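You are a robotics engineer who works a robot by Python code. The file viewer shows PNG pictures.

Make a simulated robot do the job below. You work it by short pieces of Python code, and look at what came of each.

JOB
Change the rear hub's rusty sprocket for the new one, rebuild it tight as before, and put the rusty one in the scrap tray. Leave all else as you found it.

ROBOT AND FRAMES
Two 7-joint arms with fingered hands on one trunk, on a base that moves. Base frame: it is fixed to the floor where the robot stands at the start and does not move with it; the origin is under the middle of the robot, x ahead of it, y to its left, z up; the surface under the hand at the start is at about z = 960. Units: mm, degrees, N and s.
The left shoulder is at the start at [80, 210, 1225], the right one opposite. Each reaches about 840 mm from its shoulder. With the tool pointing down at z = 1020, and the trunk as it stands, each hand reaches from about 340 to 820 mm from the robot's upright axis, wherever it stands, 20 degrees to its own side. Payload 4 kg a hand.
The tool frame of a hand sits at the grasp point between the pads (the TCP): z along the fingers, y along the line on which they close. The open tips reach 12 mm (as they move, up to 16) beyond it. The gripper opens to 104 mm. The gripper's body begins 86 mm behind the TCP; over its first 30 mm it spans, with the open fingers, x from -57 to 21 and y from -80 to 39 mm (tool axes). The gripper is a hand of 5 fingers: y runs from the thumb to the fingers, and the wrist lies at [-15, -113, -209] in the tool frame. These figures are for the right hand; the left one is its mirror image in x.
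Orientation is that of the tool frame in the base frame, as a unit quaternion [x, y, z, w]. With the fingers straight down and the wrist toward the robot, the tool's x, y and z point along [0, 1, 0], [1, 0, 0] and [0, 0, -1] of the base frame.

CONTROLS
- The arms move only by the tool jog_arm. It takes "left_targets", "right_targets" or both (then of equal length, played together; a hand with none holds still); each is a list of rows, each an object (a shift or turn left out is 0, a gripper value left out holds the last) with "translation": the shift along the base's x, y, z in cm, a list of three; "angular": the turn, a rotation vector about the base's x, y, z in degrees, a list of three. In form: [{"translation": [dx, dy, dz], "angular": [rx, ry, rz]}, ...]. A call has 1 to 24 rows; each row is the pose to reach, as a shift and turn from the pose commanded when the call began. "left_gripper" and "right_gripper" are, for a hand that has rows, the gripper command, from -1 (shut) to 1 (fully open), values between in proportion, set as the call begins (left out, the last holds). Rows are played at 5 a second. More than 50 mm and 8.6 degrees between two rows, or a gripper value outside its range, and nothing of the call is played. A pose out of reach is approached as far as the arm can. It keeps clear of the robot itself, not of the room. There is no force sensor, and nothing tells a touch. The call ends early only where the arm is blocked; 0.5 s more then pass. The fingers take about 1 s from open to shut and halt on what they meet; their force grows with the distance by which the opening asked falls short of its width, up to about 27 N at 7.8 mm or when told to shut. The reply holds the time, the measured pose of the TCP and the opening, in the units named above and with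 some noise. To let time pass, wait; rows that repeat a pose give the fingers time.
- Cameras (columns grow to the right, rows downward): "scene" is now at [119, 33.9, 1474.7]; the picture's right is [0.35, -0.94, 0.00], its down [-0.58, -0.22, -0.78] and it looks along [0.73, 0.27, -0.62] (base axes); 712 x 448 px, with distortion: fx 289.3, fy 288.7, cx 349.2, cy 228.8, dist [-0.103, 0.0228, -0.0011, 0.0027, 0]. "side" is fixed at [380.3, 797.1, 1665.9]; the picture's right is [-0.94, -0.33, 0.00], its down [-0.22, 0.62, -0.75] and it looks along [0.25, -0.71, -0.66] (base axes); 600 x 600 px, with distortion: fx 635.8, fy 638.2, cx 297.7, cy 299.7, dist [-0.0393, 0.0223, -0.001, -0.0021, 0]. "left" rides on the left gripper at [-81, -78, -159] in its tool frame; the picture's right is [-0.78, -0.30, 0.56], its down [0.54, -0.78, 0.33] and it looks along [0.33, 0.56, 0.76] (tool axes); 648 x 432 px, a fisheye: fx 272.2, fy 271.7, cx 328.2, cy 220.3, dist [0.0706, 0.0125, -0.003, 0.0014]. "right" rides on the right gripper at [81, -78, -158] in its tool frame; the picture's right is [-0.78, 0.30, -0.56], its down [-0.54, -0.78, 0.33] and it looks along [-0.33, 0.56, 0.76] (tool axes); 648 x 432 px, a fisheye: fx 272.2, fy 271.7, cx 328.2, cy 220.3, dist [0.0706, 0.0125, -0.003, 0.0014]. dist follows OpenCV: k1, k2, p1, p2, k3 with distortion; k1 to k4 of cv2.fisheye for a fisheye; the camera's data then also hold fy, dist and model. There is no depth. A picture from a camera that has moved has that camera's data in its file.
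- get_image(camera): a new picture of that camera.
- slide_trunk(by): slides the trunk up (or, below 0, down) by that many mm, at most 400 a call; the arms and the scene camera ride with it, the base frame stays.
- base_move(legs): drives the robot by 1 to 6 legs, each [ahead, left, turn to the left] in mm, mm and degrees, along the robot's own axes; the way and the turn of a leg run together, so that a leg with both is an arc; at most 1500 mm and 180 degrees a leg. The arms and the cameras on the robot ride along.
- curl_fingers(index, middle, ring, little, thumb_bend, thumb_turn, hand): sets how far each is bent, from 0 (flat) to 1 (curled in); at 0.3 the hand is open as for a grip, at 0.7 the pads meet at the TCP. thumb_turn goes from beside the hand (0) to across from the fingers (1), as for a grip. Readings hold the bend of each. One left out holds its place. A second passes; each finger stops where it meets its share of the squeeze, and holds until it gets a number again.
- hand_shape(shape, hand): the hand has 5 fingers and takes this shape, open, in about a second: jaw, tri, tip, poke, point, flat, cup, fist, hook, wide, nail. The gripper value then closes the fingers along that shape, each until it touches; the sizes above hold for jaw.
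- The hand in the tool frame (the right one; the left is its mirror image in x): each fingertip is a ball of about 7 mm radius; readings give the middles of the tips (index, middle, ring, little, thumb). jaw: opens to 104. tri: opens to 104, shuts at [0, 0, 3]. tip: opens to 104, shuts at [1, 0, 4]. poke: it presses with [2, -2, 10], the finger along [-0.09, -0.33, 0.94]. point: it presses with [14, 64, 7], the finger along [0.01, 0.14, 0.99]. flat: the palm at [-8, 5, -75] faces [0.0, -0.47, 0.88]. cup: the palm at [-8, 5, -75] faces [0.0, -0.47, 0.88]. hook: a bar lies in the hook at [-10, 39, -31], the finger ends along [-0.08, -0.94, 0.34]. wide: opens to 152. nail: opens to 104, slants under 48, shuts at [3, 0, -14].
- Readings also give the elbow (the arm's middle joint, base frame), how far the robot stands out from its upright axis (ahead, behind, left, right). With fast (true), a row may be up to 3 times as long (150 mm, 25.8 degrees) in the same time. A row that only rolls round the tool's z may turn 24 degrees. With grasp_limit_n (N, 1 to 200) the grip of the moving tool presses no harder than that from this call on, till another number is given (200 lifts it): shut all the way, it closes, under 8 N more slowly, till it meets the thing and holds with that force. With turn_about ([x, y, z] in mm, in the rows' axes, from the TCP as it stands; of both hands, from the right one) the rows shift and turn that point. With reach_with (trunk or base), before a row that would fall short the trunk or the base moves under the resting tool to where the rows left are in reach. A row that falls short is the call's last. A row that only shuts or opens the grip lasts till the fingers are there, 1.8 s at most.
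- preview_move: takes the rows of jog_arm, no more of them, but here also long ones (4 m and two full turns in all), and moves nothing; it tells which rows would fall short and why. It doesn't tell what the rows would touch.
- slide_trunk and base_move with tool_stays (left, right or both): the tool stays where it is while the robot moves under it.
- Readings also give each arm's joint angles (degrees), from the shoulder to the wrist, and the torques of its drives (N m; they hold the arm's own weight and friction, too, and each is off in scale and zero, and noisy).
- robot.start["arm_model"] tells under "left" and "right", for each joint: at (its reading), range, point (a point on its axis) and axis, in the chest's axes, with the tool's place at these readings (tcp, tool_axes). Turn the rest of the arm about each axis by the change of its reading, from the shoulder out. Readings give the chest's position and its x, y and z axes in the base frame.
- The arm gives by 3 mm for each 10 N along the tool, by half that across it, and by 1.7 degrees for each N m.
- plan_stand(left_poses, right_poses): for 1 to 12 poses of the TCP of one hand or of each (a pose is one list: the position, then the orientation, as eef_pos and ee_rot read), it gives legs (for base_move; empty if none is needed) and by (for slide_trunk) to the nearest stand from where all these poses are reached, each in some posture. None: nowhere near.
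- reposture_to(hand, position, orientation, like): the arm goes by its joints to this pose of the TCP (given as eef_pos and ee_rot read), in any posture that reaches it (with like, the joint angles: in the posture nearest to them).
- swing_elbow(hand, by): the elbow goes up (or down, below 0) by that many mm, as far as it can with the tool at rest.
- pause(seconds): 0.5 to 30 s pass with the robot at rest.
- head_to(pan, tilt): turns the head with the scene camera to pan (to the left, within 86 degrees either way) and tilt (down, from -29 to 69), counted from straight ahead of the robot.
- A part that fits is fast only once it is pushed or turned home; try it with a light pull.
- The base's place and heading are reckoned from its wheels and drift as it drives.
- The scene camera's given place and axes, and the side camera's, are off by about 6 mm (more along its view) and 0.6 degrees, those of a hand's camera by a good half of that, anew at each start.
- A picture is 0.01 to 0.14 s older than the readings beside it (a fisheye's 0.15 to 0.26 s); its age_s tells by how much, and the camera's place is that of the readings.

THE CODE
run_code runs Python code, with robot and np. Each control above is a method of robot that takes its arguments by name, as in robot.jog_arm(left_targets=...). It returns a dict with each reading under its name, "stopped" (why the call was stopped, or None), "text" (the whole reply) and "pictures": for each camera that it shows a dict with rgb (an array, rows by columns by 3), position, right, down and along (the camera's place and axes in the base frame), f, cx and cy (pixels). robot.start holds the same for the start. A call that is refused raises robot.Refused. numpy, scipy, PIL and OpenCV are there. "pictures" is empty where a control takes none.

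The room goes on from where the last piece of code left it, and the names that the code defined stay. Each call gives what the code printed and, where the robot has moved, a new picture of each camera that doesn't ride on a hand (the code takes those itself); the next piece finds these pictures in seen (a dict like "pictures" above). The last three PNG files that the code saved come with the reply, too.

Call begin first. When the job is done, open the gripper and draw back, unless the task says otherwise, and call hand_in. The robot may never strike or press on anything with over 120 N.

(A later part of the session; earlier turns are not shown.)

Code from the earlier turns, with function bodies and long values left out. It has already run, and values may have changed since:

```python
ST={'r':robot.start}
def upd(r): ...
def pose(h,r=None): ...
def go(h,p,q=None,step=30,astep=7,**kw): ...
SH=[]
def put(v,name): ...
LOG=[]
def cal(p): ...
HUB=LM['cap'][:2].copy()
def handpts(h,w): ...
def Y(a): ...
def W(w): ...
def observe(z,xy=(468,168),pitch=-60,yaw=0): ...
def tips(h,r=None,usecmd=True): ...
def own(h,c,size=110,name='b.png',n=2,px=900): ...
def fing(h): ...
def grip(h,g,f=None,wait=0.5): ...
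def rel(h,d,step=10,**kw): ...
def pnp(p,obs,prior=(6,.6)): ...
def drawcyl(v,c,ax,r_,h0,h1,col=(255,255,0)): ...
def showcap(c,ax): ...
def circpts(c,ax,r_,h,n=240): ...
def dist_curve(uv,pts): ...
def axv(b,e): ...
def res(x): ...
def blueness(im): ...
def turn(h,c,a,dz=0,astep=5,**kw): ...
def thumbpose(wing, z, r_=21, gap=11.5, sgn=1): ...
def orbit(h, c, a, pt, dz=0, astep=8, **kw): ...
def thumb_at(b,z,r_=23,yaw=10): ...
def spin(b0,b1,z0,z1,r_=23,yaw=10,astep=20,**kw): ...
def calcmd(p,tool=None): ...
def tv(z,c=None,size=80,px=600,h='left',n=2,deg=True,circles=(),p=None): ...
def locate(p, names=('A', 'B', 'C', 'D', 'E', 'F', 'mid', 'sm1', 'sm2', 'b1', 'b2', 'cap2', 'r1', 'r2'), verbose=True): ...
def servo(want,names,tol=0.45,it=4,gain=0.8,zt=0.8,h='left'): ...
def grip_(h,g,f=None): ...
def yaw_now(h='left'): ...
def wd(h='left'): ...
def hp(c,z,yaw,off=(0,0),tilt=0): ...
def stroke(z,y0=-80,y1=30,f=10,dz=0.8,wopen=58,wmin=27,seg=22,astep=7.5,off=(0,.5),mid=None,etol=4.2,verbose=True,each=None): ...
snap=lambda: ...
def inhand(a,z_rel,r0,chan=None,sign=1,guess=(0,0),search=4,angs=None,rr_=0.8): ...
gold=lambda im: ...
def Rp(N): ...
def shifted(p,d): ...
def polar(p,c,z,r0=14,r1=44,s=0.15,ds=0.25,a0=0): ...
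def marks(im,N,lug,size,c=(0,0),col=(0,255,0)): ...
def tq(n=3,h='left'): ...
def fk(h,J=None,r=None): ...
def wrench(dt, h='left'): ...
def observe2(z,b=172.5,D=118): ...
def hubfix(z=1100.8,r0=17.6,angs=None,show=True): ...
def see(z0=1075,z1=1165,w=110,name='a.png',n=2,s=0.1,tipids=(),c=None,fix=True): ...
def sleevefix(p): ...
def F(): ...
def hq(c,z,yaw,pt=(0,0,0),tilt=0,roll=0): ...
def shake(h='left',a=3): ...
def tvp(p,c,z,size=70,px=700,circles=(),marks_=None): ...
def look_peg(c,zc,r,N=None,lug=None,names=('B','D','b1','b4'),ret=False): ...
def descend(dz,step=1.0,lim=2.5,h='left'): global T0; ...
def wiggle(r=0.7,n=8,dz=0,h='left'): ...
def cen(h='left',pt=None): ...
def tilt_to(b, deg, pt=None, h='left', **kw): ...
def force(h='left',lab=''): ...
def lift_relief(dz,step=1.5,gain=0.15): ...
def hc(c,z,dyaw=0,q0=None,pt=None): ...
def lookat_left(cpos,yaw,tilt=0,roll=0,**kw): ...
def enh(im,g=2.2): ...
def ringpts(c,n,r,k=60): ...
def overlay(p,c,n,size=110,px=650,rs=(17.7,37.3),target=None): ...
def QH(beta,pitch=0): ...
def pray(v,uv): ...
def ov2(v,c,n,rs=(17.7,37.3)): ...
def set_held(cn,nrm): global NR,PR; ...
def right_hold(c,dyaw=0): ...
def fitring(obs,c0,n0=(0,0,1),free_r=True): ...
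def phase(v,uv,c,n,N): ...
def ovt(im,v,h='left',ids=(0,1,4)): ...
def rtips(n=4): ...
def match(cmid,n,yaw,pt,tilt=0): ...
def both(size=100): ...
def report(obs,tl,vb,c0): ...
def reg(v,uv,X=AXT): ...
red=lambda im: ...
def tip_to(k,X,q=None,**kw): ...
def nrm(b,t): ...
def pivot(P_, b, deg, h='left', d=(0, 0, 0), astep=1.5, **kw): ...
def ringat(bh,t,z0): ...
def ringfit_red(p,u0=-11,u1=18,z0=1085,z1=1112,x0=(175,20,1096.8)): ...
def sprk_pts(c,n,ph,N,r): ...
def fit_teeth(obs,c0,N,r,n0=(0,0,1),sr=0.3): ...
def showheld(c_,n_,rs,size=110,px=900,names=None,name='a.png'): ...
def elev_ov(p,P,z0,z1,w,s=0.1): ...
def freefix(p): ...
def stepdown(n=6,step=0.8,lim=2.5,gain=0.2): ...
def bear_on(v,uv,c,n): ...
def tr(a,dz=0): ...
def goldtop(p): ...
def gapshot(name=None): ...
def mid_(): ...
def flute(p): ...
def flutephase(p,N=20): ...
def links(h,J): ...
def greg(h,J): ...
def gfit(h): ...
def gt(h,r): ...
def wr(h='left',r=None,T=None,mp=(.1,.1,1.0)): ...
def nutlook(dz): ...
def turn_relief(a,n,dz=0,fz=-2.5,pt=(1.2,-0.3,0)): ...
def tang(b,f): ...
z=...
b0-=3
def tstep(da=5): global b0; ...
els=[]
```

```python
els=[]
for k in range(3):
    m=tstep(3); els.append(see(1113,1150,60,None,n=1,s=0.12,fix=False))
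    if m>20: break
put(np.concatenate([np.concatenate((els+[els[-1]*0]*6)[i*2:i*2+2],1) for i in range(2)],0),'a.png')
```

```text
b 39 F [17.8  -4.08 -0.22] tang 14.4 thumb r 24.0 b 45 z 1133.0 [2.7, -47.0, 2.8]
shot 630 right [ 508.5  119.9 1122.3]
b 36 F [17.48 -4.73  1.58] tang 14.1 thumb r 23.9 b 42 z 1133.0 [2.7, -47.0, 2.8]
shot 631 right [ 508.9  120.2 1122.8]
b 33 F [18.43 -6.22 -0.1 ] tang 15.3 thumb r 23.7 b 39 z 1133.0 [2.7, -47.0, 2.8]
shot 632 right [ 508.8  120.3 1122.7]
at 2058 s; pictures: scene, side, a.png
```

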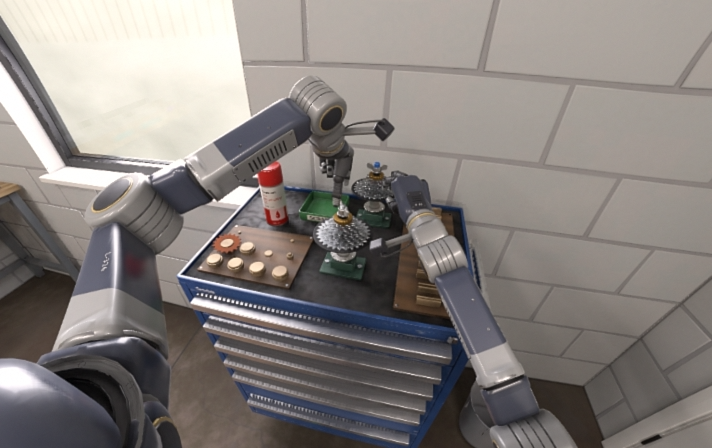

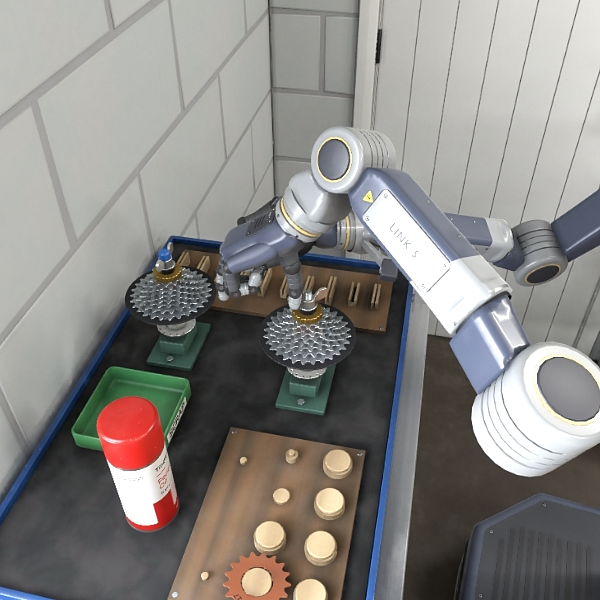

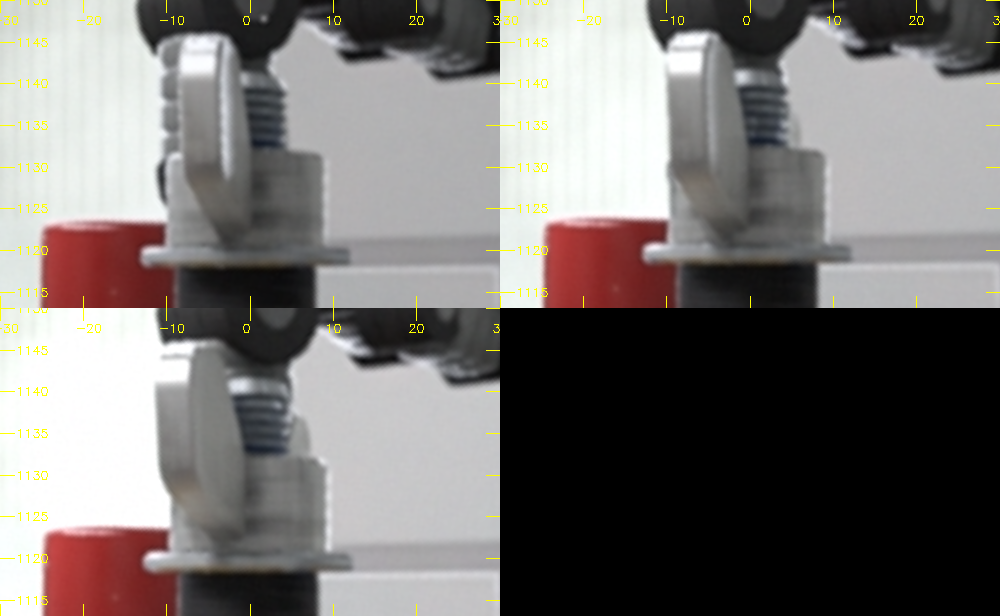

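```python
spin(b0,b0+45,z,z,astep=8,quiet=True,tol=9); b0+=45; upd(robot.pause(seconds=0.5)); print(wr())
go('left',*thumb_at(b0,1162),step=8,quiet=True); upd(robot.pause(seconds=0.5))
a=see(1113,1150,60,None,n=1,s=0.12,fix=False); put(tv(1139,size=80,px=600),'b.png')
go('left',*thumb_at(180,1162,25),quiet=True); go('left',*thumb_at(180,1133,25),step=6,quiet=True)
b0=180; z=1133
def lstep(da):
    global b0
    spin(b0,b0+da,z,z,r_=25,astep=10,quiet=True,atol=3,tol=9); b0+=da
    upd(robot.pause(seconds=0.5)); f=wr(); th=tips('left')[4]; v=th[:2]-HUB
    print('b',b0%360,'F',f[:3],'thumb r %.1f b %.0f z %.1f'%(np.hypot(*v),np.degrees(np.arctan2(v[1],v[0]))%360,th[2]),ST['r']['left_fingertips'][4]); return np.hypot(*f[:2])
els=[a]
lstep(15)
for k in range(5):
    m=lstep(4); els.append(see(1113,1150,60,None,n=1,s=0.12,fix=False))
    if m>11: break
put(np.concatenate([np.concatenate((els+[els[-1]*0]*6)[i*3:i*3+3],1) for i in range(2)],0),'a.png')
```

```text
[-1.51 -0.62  1.31  0.05 -0.    0.15]
shot 633 right [ 509.1  117.8 1120.9]
shot 634 left [ 564.9  150.  1323.2]
b 195 F [-0.26  0.19  0.43] thumb r 25.6 b 194 z 1132.8 [0.3, -47.1, 3.2]
b 199 F [-0.27 -0.1   0.36] thumb r 25.5 b 198 z 1132.8 [0.3, -47.1, 3.2]
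shot 635 right [ 509.1  117.9 1120.9]
b 203 F [ 0.02 -0.97  0.25] thumb r 25.7 b 200 z 1133.1 [1.1, -47.4, 2.9]
shot 636 right [ 509.1  118.  1120.9]
b 207 F [ 0.47 -2.02  0.1 ] thumb r 26.5 b 203 z 1132.9 [1.5, -48.4, 3.1]
shot 637 right [ 509.   118.2 1120.9]
b 211 F [ 2.25 -3.34 -1.74] thumb r 26.3 b 206 z 1132.9 [1.5, -48.4, 3.1]
shot 638 right [ 508.8  118.3 1120.9]
b 215 F [ 3.9  -4.84  0.47] thumb r 26.2 b 210 z 1132.9 [1.5, -48.4, 3.1]
shot 639 right [ 510.9  118.8 1121.3]
at 2071 s; pictures: scene, side, b.png, a.png
```

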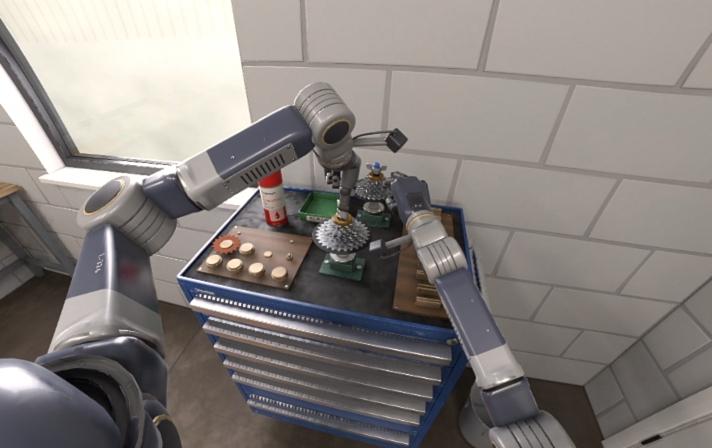

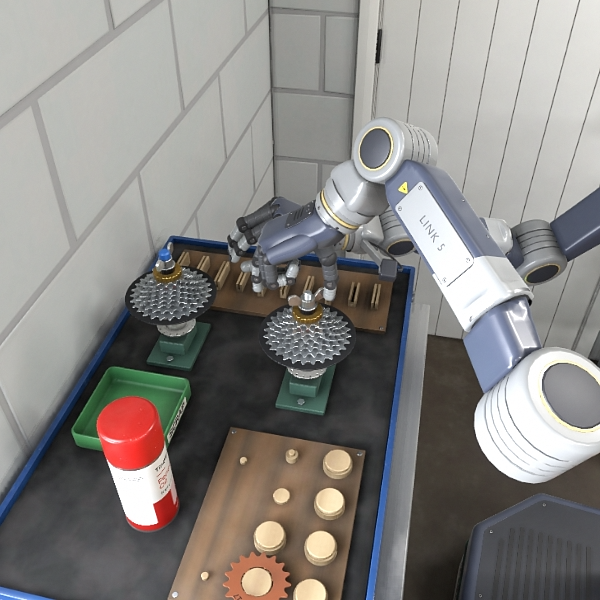

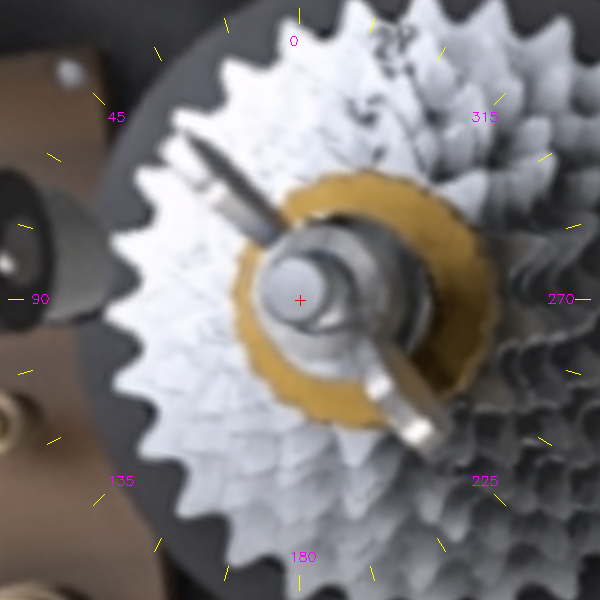

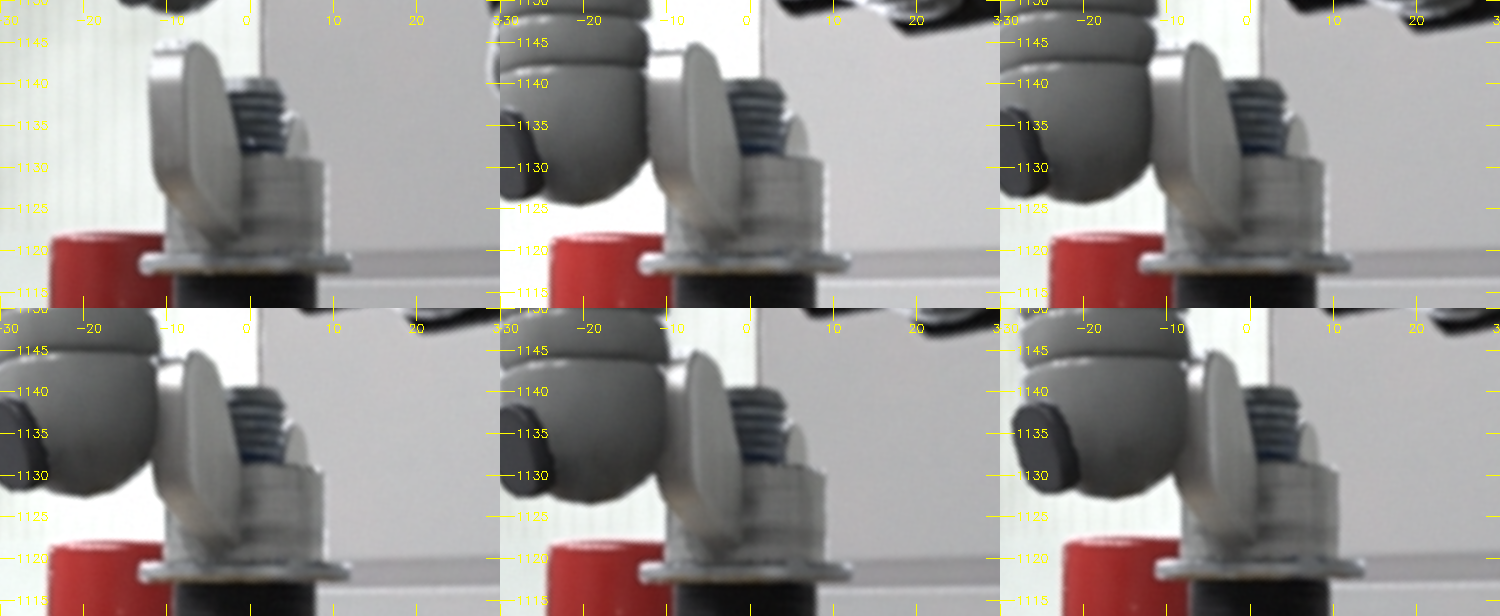

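```python
def wingview():
    im=see(1113,1150,60,None,n=2,s=0.12,fix=False); return im
els=[]
for k in range(3):
    m=lstep(3.5); els.append(wingview())
    if m>11: break
put(np.concatenate(els,1),'a.png')
```

```text
b 218.5 F [ 5.55 -6.85  0.13] thumb r 26.0 b 214 z 1132.9 [1.5, -48.4, 3.1]
shot 640 right [ 510.8  119.1 1121.3]
b 222.0 F [ 6.43 -7.39  1.32] thumb r 27.6 b 220 z 1133.3 [-0.4, -49.3, 2.7]
shot 641 right [ 510.7  119.  1121.3]
b 225.5 F [ 6.04 -5.81 -0.87] thumb r 26.0 b 228 z 1131.8 [-1.6, -46.5, 4.2]
shot 642 right [ 510.8  118.8 1121.3]
at 2075 s; pictures: scene, side, a.png
```

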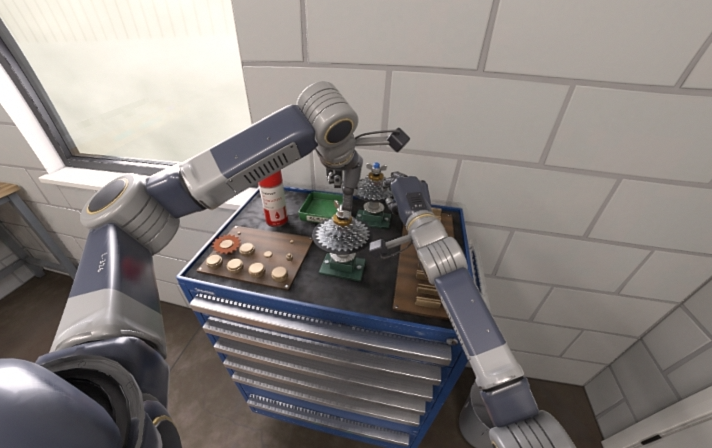

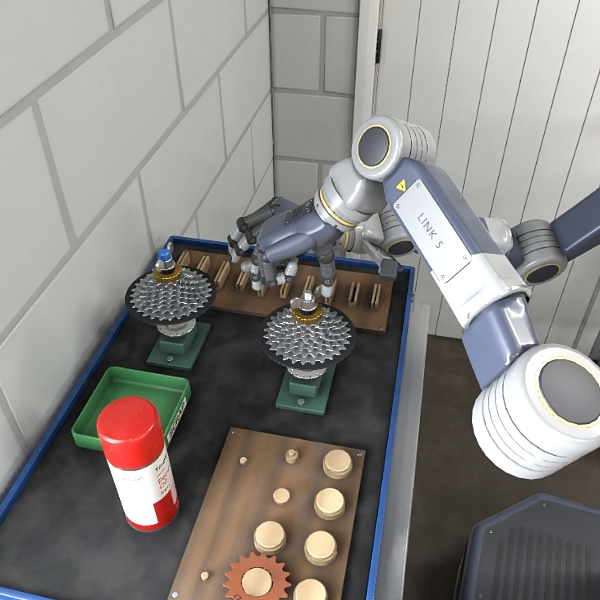

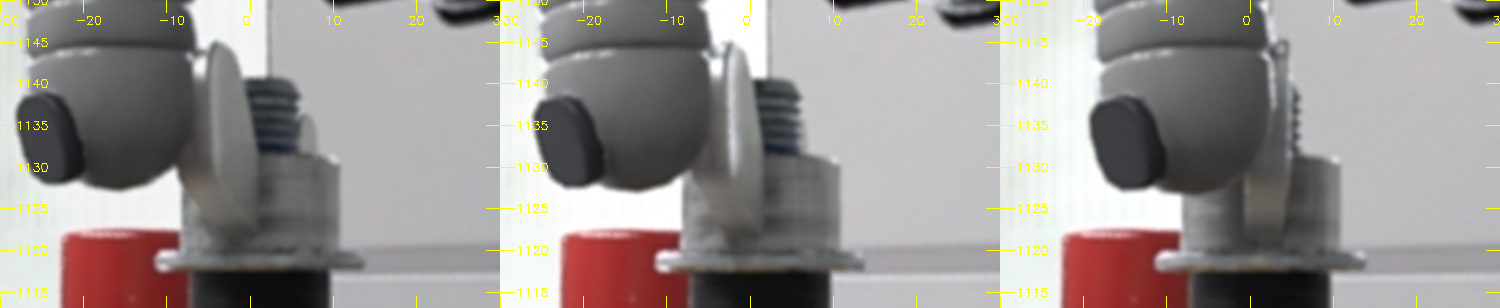

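```python
spin(b0,b0-30,z,z,r_=25,astep=8,quiet=True,tol=9); b0-=30
go('left',*thumb_at(b0,1162,25),step=8,quiet=True)
go('left',*thumb_at(100,1162),quiet=True); z=1132.8; go('left',*thumb_at(100,z),step=6,quiet=True); b0=100
tstep(25); tstep(12); tstep(10); tstep(8); tstep(6)
els=[wingview()]
for k in range(5):
    m=tstep(3); els.append(wingview())
    if m>21.5: break
put(np.concatenate([np.concatenate((els+[els[-1]*0]*6)[i*3:i*3+3],1) for i in range(2)],0),'a.png')
```

```text
b 75 F [ 0.49 -0.04 -0.01] tang 0.5 thumb r 23.0 b 75 z 1132.5 [0.0, -46.6, 3.3]
b 63 F [ 3.11 -1.75  0.43] tang 3.6 thumb r 22.6 b 70 z 1133.1 [1.1, -48.9, 2.7]
b 53 F [ 7.55 -3.98  2.44] tang 8.4 thumb r 21.9 b 60 z 1132.7 [1.1, -49.2, 3.1]
b 45 F [11.76 -5.94  1.27] tang 12.5 thumb r 21.4 b 50 z 1132.7 [0.5, -48.9, 3.1]
b 39 F [13.09 -7.28  0.77] tang 13.9 thumb r 22.4 b 40 z 1132.7 [0.2, -47.3, 3.1]
shot 643 right [ 509.2  119.4 1122.4]
b 36 F [12.92 -8.35  0.63] tang 14.4 thumb r 22.8 b 37 z 1132.4 [0.3, -46.9, 3.4]
shot 644 right [ 509.2  119.5 1122.3]
b 33 F [12.91 -8.97  0.65] tang 14.6 thumb r 21.9 b 35 z 1133.1 [0.2, -47.8, 2.7]
shot 645 right [ 509.1  119.6 1122.4]
b 30 F [13.12 -9.66  0.6 ] tang 14.9 thumb r 22.6 b 32 z 1132.7 [0.5, -47.1, 3.1]
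shot 646 right [ 509.1  119.7 1122.4]
b 27 F [13.24 -9.57  2.36] tang 14.5 thumb r 22.6 b 29 z 1132.7 [0.5, -47.1, 3.1]
shot 647 right [ 509.1  119.7 1122.4]
b 24 F [ 13.38 -11.5    0.47] tang 15.9 thumb r 22.5 b 26 z 1132.7 [0.5, -47.1, 3.1]
shot 648 right [ 509.1  119.9 1122.4]
at 2092 s; pictures: scene, side, a.png
```

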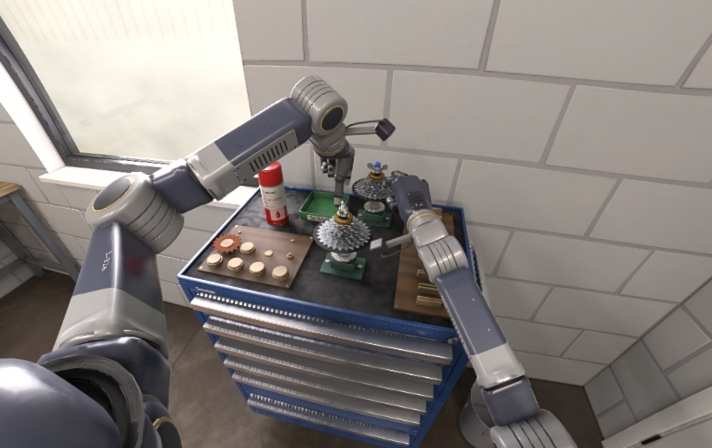

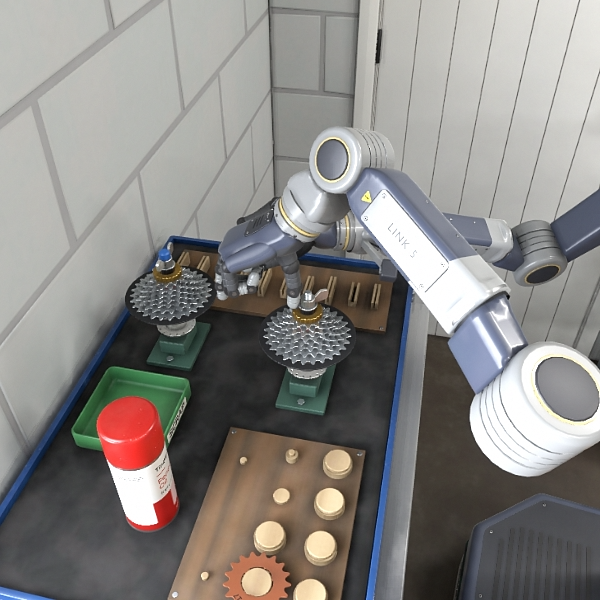

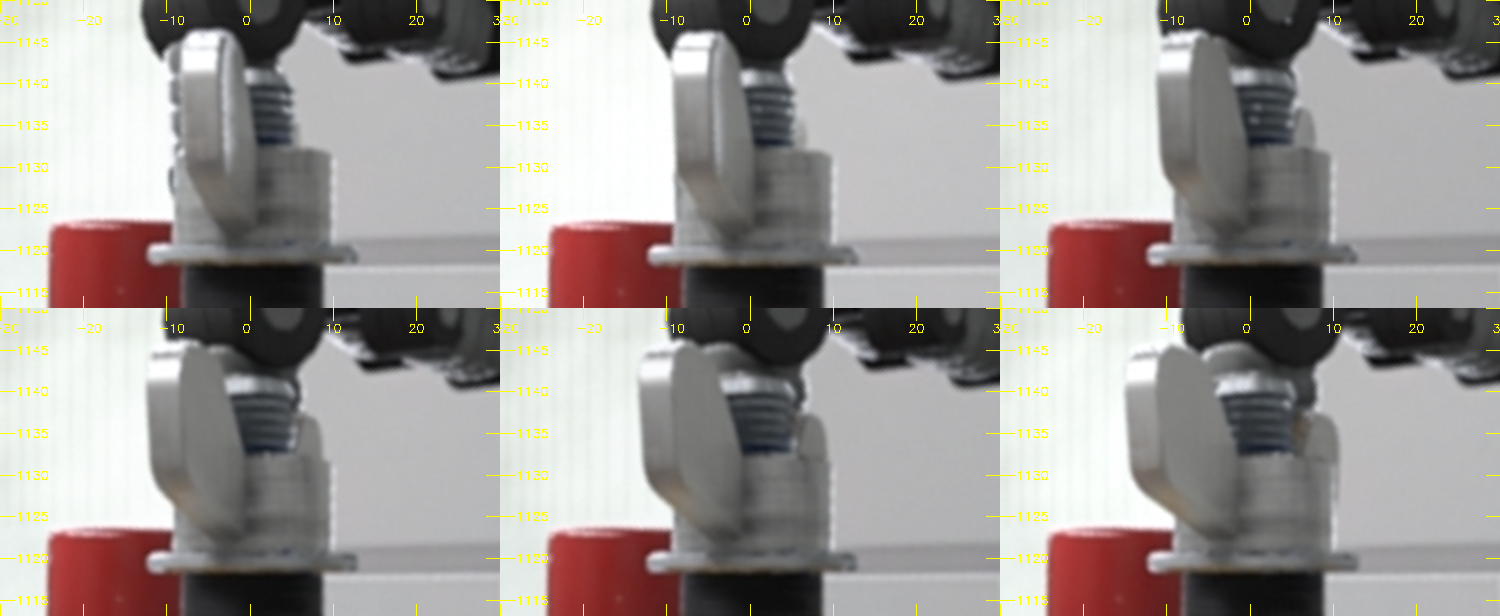

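```python
spin(b0,b0+50,z,z,astep=8,quiet=True,tol=9); b0+=50
go('left',*thumb_at(b0,1170),step=8,quiet=True)
def yawof(q):
    v=q.apply([0,1,0]); return np.degrees(np.arctan2(v[1],v[0]))
rows=[]
for i,(h,ps,r) in enumerate(LOG):
    if h=='left' and 1100<ps[0][2]<1122 and np.hypot(*(ps[0][:2]-HUB))<8 and 20<r['left_width']<42:
        f=wr('left',r); pm,qm=pose('left',r)
        rows.append((i,r['t'],yawof(ps[1]),ps[0][2],r['left_width'],f[5],f[2],np.degrees((qm*ps[1].inv()).as_rotvec())[2]))
print(len(rows))
for x in rows:
    if x[1]<420: print('%d t%.0f yaw %.1f z %.1f w %.1f Mz %.2f Fz %.1f ae %.2f'%x)
```

```text
243
112 t302 yaw -55.0 z 1121.5 w 36.7 Mz -0.03 Fz 0.2 ae 0.28
129 t334 yaw -80.0 z 1112.0 w 30.1 Mz -0.01 Fz -0.3 ae 0.10
130 t336 yaw -70.0 z 1112.0 w 29.0 Mz 0.38 Fz 1.0 ae -0.77
131 t338 yaw -60.0 z 1112.0 w 29.0 Mz 0.58 Fz -0.6 ae -0.93
132 t340 yaw -50.0 z 1112.0 w 28.3 Mz 0.23 Fz -0.8 ae -0.12
133 t341 yaw -40.0 z 1112.0 w 29.8 Mz 0.18 Fz -4.2 ae -0.20
134 t343 yaw -30.0 z 1112.0 w 28.9 Mz 0.25 Fz -4.4 ae -0.77
143 t367 yaw -80.0 z 1112.0 w 36.0 Mz -0.05 Fz -2.4 ae -0.02
144 t369 yaw -40.0 z 1112.2 w 35.0 Mz 0.22 Fz -2.0 ae -0.31
145 t371 yaw 0.0 z 1112.3 w 35.6 Mz 0.21 Fz 0.0 ae -0.32
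146 t373 yaw 40.0 z 1112.5 w 31.2 Mz 0.74 Fz 0.1 ae -1.95
147 t375 yaw 5.0 z 1112.5 w 31.7 Mz -0.09 Fz -4.7 ae -0.38
154 t387 yaw -80.0 z 1113.7 w 34.2 Mz -0.02 Fz -0.7 ae 0.10
155 t389 yaw -58.0 z 1113.8 w 34.1 Mz -0.09 Fz -0.4 ae -0.07
156 t390 yaw -36.0 z 1114.0 w 34.1 Mz 0.15 Fz 0.1 ae 0.00
157 t391 yaw -14.0 z 1114.2 w 33.7 Mz 0.18 Fz 0.2 ae 0.19
158 t392 yaw 8.0 z 1114.3 w 33.5 Mz 0.16 Fz -1.2 ae 0.27
159 t393 yaw 30.0 z 1114.5 w 32.0 Mz 0.18 Fz -0.7 ae 0.25
163 t402 yaw -80.0 z 1113.8 w 34.5 Mz 0.01 Fz -0.5 ae -0.02
164 t404 yaw -43.3 z 1114.0 w 33.2 Mz -0.05 Fz 0.2 ae 0.00
165 t406 yaw -6.7 z 1114.3 w 33.7 Mz 0.16 Fz -4.2 ae -0.31
166 t407 yaw 30.0 z 1114.5 w 32.8 Mz 0.00 Fz -1.2 ae -0.10
170 t417 yaw -80.0 z 1114.3 w 31.7 Mz -0.03 Fz -1.6 ae -0.25
171 t419 yaw -43.3 z 1114.5 w 31.9 Mz 0.03 Fz -0.6 ae -0.36
at 2095 s; pictures: scene, side
```

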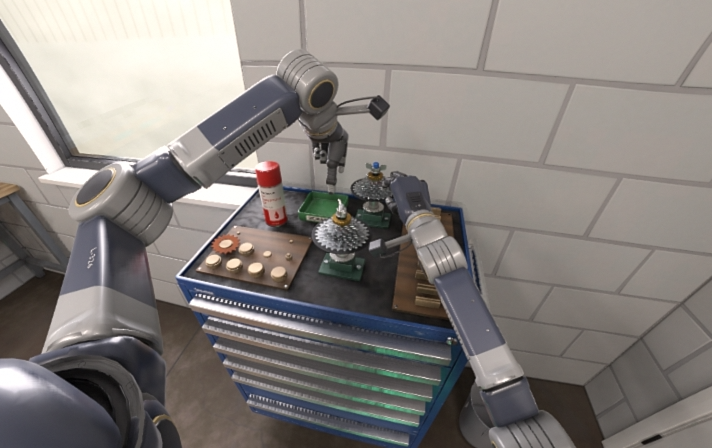

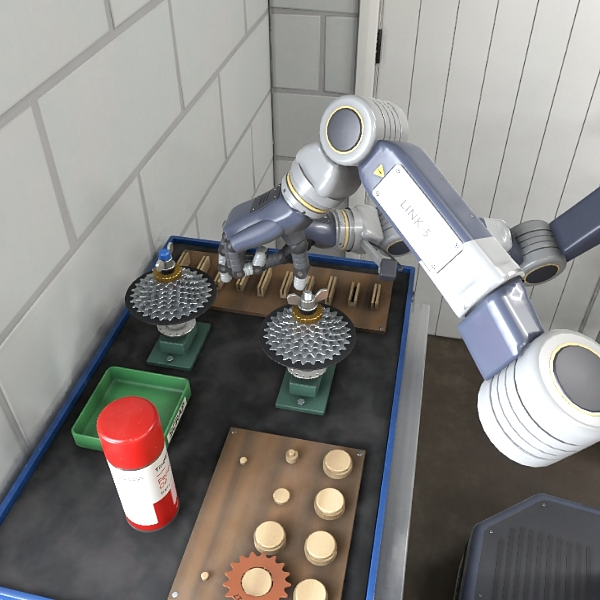

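```python
for x in rows[-90:]: print('%d t%.0f yaw %.1f z %.1f w %.1f Mz %.2f Fz %.1f ae %.2f'%x)
```

```text
866 t1587 yaw -80.0 z 1117.2 w 33.4 Mz -0.10 Fz -3.3 ae 0.44
867 t1588 yaw -102.0 z 1117.1 w 33.4 Mz 0.08 Fz -4.3 ae 0.29
871 t1598 yaw 35.0 z 1116.8 w 31.8 Mz -0.04 Fz 0.5 ae -0.03
872 t1599 yaw 9.0 z 1116.7 w 32.7 Mz -0.20 Fz -0.2 ae -0.08
873 t1600 yaw -17.0 z 1116.6 w 32.6 Mz -0.16 Fz -2.4 ae 0.17
874 t1602 yaw -43.0 z 1116.6 w 32.7 Mz -0.12 Fz 0.3 ae 0.28
875 t1603 yaw -69.0 z 1116.5 w 32.7 Mz -0.13 Fz -2.2 ae 0.32
876 t1604 yaw -95.0 z 1116.4 w 32.8 Mz -0.03 Fz -0.9 ae 0.30
881 t1615 yaw 35.0 z 1116.4 w 33.3 Mz 0.01 Fz -0.3 ae -0.28
882 t1616 yaw 9.0 z 1116.4 w 34.4 Mz -0.17 Fz 0.9 ae -0.08
883 t1618 yaw -17.0 z 1116.3 w 33.5 Mz -0.17 Fz 1.1 ae 0.01
884 t1619 yaw -43.0 z 1116.2 w 33.4 Mz -0.10 Fz 1.2 ae 0.29
885 t1620 yaw -69.0 z 1116.2 w 34.2 Mz -0.07 Fz 0.5 ae 0.09
886 t1621 yaw -95.0 z 1116.1 w 34.6 Mz -0.08 Fz 0.3 ae -0.04
891 t1632 yaw 35.0 z 1116.1 w 34.6 Mz 0.02 Fz -0.0 ae -0.03
892 t1634 yaw 9.0 z 1116.0 w 34.5 Mz -0.25 Fz 3.2 ae 0.25
893 t1635 yaw -17.0 z 1115.9 w 34.3 Mz -0.17 Fz 3.4 ae 0.26
894 t1636 yaw -43.0 z 1115.9 w 34.3 Mz -0.09 Fz 1.4 ae 0.18
895 t1637 yaw -69.0 z 1115.8 w 33.0 Mz -0.05 Fz -2.1 ae 0.21
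896 t1638 yaw -95.0 z 1115.7 w 32.9 Mz -0.09 Fz 0.2 ae 0.19
901 t1649 yaw 35.0 z 1115.7 w 32.6 Mz 0.07 Fz 0.1 ae 0.13
902 t1651 yaw 9.0 z 1115.7 w 32.7 Mz -0.16 Fz 0.3 ae 0.25
903 t1652 yaw -17.0 z 1115.6 w 33.4 Mz -0.22 Fz 1.5 ae 0.17
904 t1654 yaw -43.0 z 1115.5 w 33.1 Mz -0.03 Fz 0.5 ae 0.18
905 t1655 yaw -69.0 z 1115.5 w 33.0 Mz -0.04 Fz 0.3 ae -0.02
906 t1656 yaw -95.0 z 1115.4 w 32.7 Mz -0.06 Fz 0.5 ae 0.42
911 t1665 yaw 30.0 z 1115.4 w 34.5 Mz -0.06 Fz -0.0 ae -0.00
912 t1667 yaw 0.5 z 1115.3 w 34.0 Mz -0.18 Fz -1.4 ae -0.01
913 t1669 yaw -29.0 z 1115.2 w 33.4 Mz -0.13 Fz 1.0 ae -0.08
914 t1670 yaw -58.5 z 1115.2 w 34.2 Mz 0.01 Fz 0.6 ae 0.07
915 t1671 yaw -88.0 z 1115.1 w 32.7 Mz -0.01 Fz 0.1 ae 0.07
920 t1681 yaw 30.0 z 1115.1 w 32.7 Mz -0.11 Fz 0.1 ae 0.15
921 t1683 yaw 0.5 z 1115.0 w 32.7 Mz -0.21 Fz 0.9 ae 0.31
922 t1684 yaw -29.0 z 1114.9 w 32.6 Mz -0.08 Fz 0.5 ae 0.02
923 t1685 yaw -58.5 z 1114.9 w 32.7 Mz -0.09 Fz 2.5 ae 0.30
924 t1686 yaw -88.0 z 1114.8 w 31.7 Mz -0.08 Fz 1.9 ae 0.06
929 t1696 yaw 30.0 z 1114.8 w 32.6 Mz -0.03 Fz -1.5 ae -0.00
930 t1698 yaw 0.5 z 1114.7 w 33.5 Mz -0.14 Fz 4.1 ae -0.18
931 t1699 yaw -29.0 z 1114.6 w 33.5 Mz -0.14 Fz 1.4 ae 0.08
932 t1700 yaw -58.5 z 1114.6 w 33.5 Mz -0.08 Fz 0.3 ae 0.30
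933 t1701 yaw -88.0 z 1114.5 w 33.4 Mz -0.06 Fz 1.6 ae -0.05
938 t1711 yaw 30.0 z 1114.5 w 32.5 Mz -0.05 Fz 0.4 ae -0.26
939 t1712 yaw 0.5 z 1114.5 w 33.2 Mz -0.06 Fz 1.1 ae 0.31
940 t1714 yaw -29.0 z 1114.5 w 32.7 Mz -0.09 Fz -1.9 ae -0.07
941 t1715 yaw -58.5 z 1114.5 w 33.1 Mz -0.04 Fz -2.0 ae -0.03
942 t1716 yaw -88.0 z 1114.5 w 33.4 Mz -0.05 Fz 1.0 ae -0.05
947 t1726 yaw 30.0 z 1114.4 w 31.6 Mz -0.03 Fz -1.0 ae -0.00
948 t1728 yaw 0.5 z 1114.4 w 26.8 Mz -0.09 Fz 1.1 ae 0.23
951 t1733 yaw 0.0 z 1116.0 w 31.1 Mz -0.01 Fz 0.2 ae 0.32
952 t1735 yaw -25.0 z 1116.0 w 33.2 Mz -0.16 Fz 0.8 ae -0.06
953 t1736 yaw -55.0 z 1116.0 w 33.0 Mz 0.03 Fz 1.2 ae -0.09
954 t1738 yaw -85.0 z 1116.0 w 33.0 Mz -0.00 Fz 0.6 ae 0.04
958 t1746 yaw 25.0 z 1115.6 w 33.3 Mz 0.08 Fz 0.3 ae 0.01
959 t1747 yaw 2.4 z 1115.6 w 33.3 Mz -0.09 Fz 5.1 ae 0.19
960 t1749 yaw -20.2 z 1115.6 w 32.9 Mz -0.06 Fz 4.3 ae 0.41
961 t1750 yaw -42.8 z 1115.6 w 32.8 Mz -0.05 Fz 5.6 ae 0.24
962 t1751 yaw -65.4 z 1115.6 w 32.5 Mz -0.07 Fz 5.2 ae 0.11
963 t1752 yaw -88.0 z 1115.6 w 32.5 Mz -0.06 Fz 1.1 ae 0.29
968 t1762 yaw 25.0 z 1115.6 w 32.8 Mz -0.06 Fz 0.9 ae 0.17
969 t1764 yaw 2.4 z 1115.6 w 33.0 Mz -0.20 Fz 3.1 ae 0.03
970 t1765 yaw -20.2 z 1115.6 w 33.0 Mz -0.12 Fz 1.7 ae 0.09
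971 t1766 yaw -42.8 z 1115.6 w 33.0 Mz -0.09 Fz 0.3 ae 0.19
972 t1767 yaw -65.4 z 1115.6 w 33.2 Mz -0.16 Fz -4.3 ae -0.00
973 t1768 yaw -88.0 z 1115.6 w 31.7 Mz -0.23 Fz -8.3 ae 0.29
978 t1778 yaw 25.0 z 1115.6 w 33.2 Mz 0.03 Fz -0.9 ae 0.07
979 t1780 yaw 2.4 z 1115.6 w 33.3 Mz -0.45 Fz -3.8 ae 0.19
980 t1781 yaw -20.2 z 1115.6 w 32.2 Mz -0.07 Fz -10.1 ae 0.16
981 t1783 yaw -42.8 z 1115.6 w 29.3 Mz -0.38 Fz -10.3 ae -0.07
982 t1784 yaw -65.4 z 1115.6 w 28.4 Mz -0.40 Fz -8.9 ae 0.36
983 t1785 yaw -88.0 z 1115.6 w 27.9 Mz -0.58 Fz -8.0 ae 0.06
997 t1813 yaw -5.0 z 1114.0 w 30.1 Mz 0.08 Fz -0.6 ae 0.06
998 t1814 yaw -5.0 z 1114.0 w 24.3 Mz -0.04 Fz -14.6 ae 0.22
999 t1815 yaw -5.0 z 1114.0 w 22.3 Mz -0.20 Fz -14.7 ae 0.38
1000 t1817 yaw -11.0 z 1114.0 w 21.7 Mz -0.53 Fz -12.9 ae 0.70
1001 t1819 yaw -17.0 z 1114.0 w 21.7 Mz -0.59 Fz -14.5 ae 0.99
1002 t1821 yaw -23.0 z 1114.0 w 21.7 Mz -0.66 Fz -14.2 ae 1.24
1003 t1822 yaw -29.0 z 1114.0 w 21.7 Mz -0.62 Fz -14.9 ae 1.26
1004 t1824 yaw -35.0 z 1114.0 w 21.7 Mz -0.69 Fz -12.6 ae 1.46
1005 t1826 yaw -41.0 z 1114.0 w 21.9 Mz -0.75 Fz -11.6 ae 1.31
1006 t1829 yaw -22.0 z 1115.0 w 21.0 Mz -0.06 Fz -12.8 ae 0.40
1007 t1829 yaw -22.0 z 1117.0 w 21.0 Mz -0.05 Fz -6.2 ae 0.40
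1010 t1835 yaw -3.0 z 1114.0 w 36.5 Mz 0.04 Fz 0.6 ae 0.16
1011 t1836 yaw -3.0 z 1114.0 w 33.6 Mz 0.04 Fz -0.6 ae 0.25
1012 t1838 yaw -3.0 z 1112.0 w 31.7 Mz -0.01 Fz -6.2 ae 0.25
1013 t1839 yaw -9.0 z 1111.0 w 32.0 Mz -0.49 Fz -6.5 ae 0.89
1014 t1842 yaw -15.0 z 1111.0 w 32.3 Mz -0.63 Fz -4.5 ae 1.03
1015 t1843 yaw -21.0 z 1111.0 w 30.9 Mz -0.79 Fz -5.3 ae 0.73
1016 t1846 yaw -27.0 z 1111.0 w 26.2 Mz 0.08 Fz -7.8 ae 0.18
1017 t1847 yaw -33.0 z 1111.0 w 24.8 Mz -0.12 Fz -5.4 ae -0.18
1018 t1850 yaw -39.0 z 1111.0 w 20.3 Mz -0.73 Fz -20.0 ae 0.59
at 2095 s; pictures: none, as the robot has not moved
```

```python
import types
fs=[(v.__code__.co_filename,k) for k,v in globals().items() if isinstance(v,types.FunctionType) and v.__code__.co_filename.startswith('code')]
fs.sort(key=lambda x:int(x[0][4:])); print(fs[-45:])
import linecache
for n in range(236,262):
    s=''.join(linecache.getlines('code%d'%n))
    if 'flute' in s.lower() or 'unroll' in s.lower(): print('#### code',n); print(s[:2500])
```

```text
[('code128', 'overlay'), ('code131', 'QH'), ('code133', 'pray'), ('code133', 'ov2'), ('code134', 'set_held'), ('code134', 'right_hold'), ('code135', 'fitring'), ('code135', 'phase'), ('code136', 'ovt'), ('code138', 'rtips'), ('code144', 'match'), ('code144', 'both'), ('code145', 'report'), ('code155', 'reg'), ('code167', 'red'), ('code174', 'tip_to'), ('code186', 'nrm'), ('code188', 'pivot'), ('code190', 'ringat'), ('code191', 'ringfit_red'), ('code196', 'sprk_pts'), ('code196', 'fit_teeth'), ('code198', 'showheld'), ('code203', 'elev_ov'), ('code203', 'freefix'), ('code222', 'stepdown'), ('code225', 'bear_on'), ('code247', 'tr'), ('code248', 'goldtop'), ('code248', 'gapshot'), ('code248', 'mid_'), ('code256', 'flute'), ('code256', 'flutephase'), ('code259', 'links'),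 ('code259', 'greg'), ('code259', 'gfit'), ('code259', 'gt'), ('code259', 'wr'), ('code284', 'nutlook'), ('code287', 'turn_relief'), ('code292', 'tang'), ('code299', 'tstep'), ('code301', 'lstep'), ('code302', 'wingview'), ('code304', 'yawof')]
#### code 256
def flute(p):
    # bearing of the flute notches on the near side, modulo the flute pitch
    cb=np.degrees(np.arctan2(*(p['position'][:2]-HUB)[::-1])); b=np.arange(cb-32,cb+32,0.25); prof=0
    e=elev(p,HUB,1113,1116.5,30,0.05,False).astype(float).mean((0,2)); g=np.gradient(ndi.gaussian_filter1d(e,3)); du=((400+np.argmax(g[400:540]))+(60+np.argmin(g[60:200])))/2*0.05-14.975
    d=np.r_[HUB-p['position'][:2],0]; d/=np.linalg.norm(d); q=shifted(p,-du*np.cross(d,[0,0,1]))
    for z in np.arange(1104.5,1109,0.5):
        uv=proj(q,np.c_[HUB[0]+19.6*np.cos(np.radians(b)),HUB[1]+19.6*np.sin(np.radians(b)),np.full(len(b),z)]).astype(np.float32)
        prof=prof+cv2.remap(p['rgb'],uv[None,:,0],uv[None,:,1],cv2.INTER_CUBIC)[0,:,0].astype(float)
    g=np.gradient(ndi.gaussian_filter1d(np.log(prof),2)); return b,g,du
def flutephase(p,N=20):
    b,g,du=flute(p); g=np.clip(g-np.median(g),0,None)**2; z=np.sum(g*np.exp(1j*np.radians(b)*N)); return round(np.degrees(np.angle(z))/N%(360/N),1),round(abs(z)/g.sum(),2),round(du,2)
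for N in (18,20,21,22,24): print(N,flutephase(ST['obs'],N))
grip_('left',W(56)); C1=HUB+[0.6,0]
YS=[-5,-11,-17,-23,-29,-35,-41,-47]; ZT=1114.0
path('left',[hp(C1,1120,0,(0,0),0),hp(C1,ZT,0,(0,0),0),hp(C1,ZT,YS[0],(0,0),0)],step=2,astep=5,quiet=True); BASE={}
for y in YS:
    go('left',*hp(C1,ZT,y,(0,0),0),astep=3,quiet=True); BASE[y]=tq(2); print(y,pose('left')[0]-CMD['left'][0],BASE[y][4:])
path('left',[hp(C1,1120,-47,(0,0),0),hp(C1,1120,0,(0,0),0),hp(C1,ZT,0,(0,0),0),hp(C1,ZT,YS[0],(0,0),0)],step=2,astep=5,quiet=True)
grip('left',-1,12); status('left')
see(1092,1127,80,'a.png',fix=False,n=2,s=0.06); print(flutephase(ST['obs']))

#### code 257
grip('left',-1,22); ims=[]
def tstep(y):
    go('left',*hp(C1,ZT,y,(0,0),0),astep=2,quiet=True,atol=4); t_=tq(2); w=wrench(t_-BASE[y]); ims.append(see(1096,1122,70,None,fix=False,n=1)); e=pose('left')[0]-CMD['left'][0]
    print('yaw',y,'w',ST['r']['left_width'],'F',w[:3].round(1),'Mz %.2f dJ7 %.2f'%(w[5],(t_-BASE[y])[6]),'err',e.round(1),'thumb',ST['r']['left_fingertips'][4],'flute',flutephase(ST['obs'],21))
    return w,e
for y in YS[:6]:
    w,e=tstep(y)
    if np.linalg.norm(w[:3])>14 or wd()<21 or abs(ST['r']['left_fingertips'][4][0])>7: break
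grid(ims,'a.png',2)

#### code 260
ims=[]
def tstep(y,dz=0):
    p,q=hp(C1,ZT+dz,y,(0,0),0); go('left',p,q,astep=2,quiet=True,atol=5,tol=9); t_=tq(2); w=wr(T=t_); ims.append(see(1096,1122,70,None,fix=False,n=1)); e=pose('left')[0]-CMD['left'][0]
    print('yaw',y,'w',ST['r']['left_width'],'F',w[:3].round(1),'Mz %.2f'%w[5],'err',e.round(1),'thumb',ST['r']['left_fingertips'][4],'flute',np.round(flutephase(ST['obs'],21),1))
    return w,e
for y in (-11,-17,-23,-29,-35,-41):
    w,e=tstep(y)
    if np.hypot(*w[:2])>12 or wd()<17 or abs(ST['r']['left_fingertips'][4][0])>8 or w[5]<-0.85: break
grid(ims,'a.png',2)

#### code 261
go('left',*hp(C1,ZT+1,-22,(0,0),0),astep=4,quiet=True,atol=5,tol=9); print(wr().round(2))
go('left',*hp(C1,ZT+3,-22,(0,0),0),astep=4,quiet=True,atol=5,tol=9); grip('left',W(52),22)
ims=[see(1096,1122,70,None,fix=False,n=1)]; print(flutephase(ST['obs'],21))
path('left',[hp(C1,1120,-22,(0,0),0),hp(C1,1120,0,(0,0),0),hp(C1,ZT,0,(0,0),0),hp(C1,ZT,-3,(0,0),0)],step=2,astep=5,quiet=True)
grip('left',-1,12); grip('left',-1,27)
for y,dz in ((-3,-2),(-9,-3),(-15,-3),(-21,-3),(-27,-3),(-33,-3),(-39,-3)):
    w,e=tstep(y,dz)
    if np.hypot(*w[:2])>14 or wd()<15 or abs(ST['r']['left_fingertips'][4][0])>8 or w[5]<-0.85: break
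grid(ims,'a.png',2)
at 2095 s; pictures: none, as the robot has not moved
```

```python
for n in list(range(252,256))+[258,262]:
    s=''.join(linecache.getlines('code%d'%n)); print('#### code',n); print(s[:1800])
for i in range(505,550):
    s=SH[i]
    if s['cam']=='right':
        try: print(i,s['position'],np.round(flutephase(cal(s),21),2))
        except Exception as e: print(i,e)
```

```text
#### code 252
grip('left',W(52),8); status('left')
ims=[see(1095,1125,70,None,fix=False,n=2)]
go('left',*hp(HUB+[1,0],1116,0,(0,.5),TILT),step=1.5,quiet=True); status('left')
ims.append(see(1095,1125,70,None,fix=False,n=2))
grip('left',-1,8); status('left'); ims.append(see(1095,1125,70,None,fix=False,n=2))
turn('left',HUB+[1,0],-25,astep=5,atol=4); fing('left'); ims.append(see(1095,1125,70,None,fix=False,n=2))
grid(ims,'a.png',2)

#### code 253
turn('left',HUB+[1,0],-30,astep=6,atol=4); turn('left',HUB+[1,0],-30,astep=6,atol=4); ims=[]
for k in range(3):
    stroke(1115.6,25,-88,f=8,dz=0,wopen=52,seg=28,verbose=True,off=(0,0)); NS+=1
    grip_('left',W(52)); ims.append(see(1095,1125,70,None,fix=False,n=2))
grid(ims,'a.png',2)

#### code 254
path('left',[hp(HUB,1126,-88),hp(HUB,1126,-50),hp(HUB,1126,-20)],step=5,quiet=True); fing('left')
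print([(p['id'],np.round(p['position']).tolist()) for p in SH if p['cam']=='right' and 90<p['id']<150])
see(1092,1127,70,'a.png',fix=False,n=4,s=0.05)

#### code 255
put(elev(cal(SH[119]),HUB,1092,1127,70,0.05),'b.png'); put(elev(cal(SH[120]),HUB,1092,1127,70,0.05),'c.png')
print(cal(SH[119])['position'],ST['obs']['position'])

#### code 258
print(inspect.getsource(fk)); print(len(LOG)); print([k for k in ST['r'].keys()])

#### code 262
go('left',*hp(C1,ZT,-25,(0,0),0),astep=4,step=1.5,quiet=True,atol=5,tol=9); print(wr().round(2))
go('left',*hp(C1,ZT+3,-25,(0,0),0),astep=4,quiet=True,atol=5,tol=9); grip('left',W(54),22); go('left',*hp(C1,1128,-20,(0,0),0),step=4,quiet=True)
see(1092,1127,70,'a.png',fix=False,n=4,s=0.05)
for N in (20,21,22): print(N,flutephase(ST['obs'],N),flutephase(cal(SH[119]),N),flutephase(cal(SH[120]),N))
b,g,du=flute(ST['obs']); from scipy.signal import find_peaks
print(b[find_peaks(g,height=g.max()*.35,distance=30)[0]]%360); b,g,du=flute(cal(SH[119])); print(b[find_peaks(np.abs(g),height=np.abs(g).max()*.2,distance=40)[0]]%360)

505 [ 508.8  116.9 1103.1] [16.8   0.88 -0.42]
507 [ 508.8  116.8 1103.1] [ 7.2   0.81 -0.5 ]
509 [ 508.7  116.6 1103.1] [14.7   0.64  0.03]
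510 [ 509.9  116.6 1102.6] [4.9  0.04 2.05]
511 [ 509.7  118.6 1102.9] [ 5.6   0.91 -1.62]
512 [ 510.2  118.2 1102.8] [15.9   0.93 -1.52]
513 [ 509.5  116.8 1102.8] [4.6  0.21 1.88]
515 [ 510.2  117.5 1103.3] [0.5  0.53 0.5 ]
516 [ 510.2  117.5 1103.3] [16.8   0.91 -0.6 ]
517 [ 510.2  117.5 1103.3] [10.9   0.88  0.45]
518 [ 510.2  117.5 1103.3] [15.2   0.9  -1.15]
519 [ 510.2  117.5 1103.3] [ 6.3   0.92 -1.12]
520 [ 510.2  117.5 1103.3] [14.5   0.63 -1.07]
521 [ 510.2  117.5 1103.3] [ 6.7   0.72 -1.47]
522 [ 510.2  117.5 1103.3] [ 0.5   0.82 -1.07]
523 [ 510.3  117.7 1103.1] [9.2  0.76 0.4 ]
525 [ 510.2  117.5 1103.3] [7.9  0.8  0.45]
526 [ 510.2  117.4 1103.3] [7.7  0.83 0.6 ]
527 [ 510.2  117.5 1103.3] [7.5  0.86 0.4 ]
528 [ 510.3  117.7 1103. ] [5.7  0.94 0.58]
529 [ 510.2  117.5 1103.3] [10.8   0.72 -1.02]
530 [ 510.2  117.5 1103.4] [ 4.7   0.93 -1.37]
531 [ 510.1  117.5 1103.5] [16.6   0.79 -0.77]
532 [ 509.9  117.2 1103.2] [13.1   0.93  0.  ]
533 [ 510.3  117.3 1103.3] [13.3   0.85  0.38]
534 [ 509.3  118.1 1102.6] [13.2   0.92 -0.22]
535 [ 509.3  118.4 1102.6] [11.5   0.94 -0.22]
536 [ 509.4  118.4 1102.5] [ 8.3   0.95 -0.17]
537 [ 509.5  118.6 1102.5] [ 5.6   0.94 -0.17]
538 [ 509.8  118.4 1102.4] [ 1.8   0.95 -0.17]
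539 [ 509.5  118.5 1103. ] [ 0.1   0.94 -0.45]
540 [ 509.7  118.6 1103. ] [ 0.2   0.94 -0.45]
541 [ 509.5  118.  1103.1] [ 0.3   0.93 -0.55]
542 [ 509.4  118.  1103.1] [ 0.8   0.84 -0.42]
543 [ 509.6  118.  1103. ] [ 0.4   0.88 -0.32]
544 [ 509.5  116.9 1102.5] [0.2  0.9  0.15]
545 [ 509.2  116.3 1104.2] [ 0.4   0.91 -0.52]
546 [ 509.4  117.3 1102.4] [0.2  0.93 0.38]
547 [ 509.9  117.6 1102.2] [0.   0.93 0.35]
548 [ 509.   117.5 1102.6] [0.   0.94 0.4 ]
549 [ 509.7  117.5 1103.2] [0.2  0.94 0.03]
at 2095 s; pictures: none, as the robot has not moved
```

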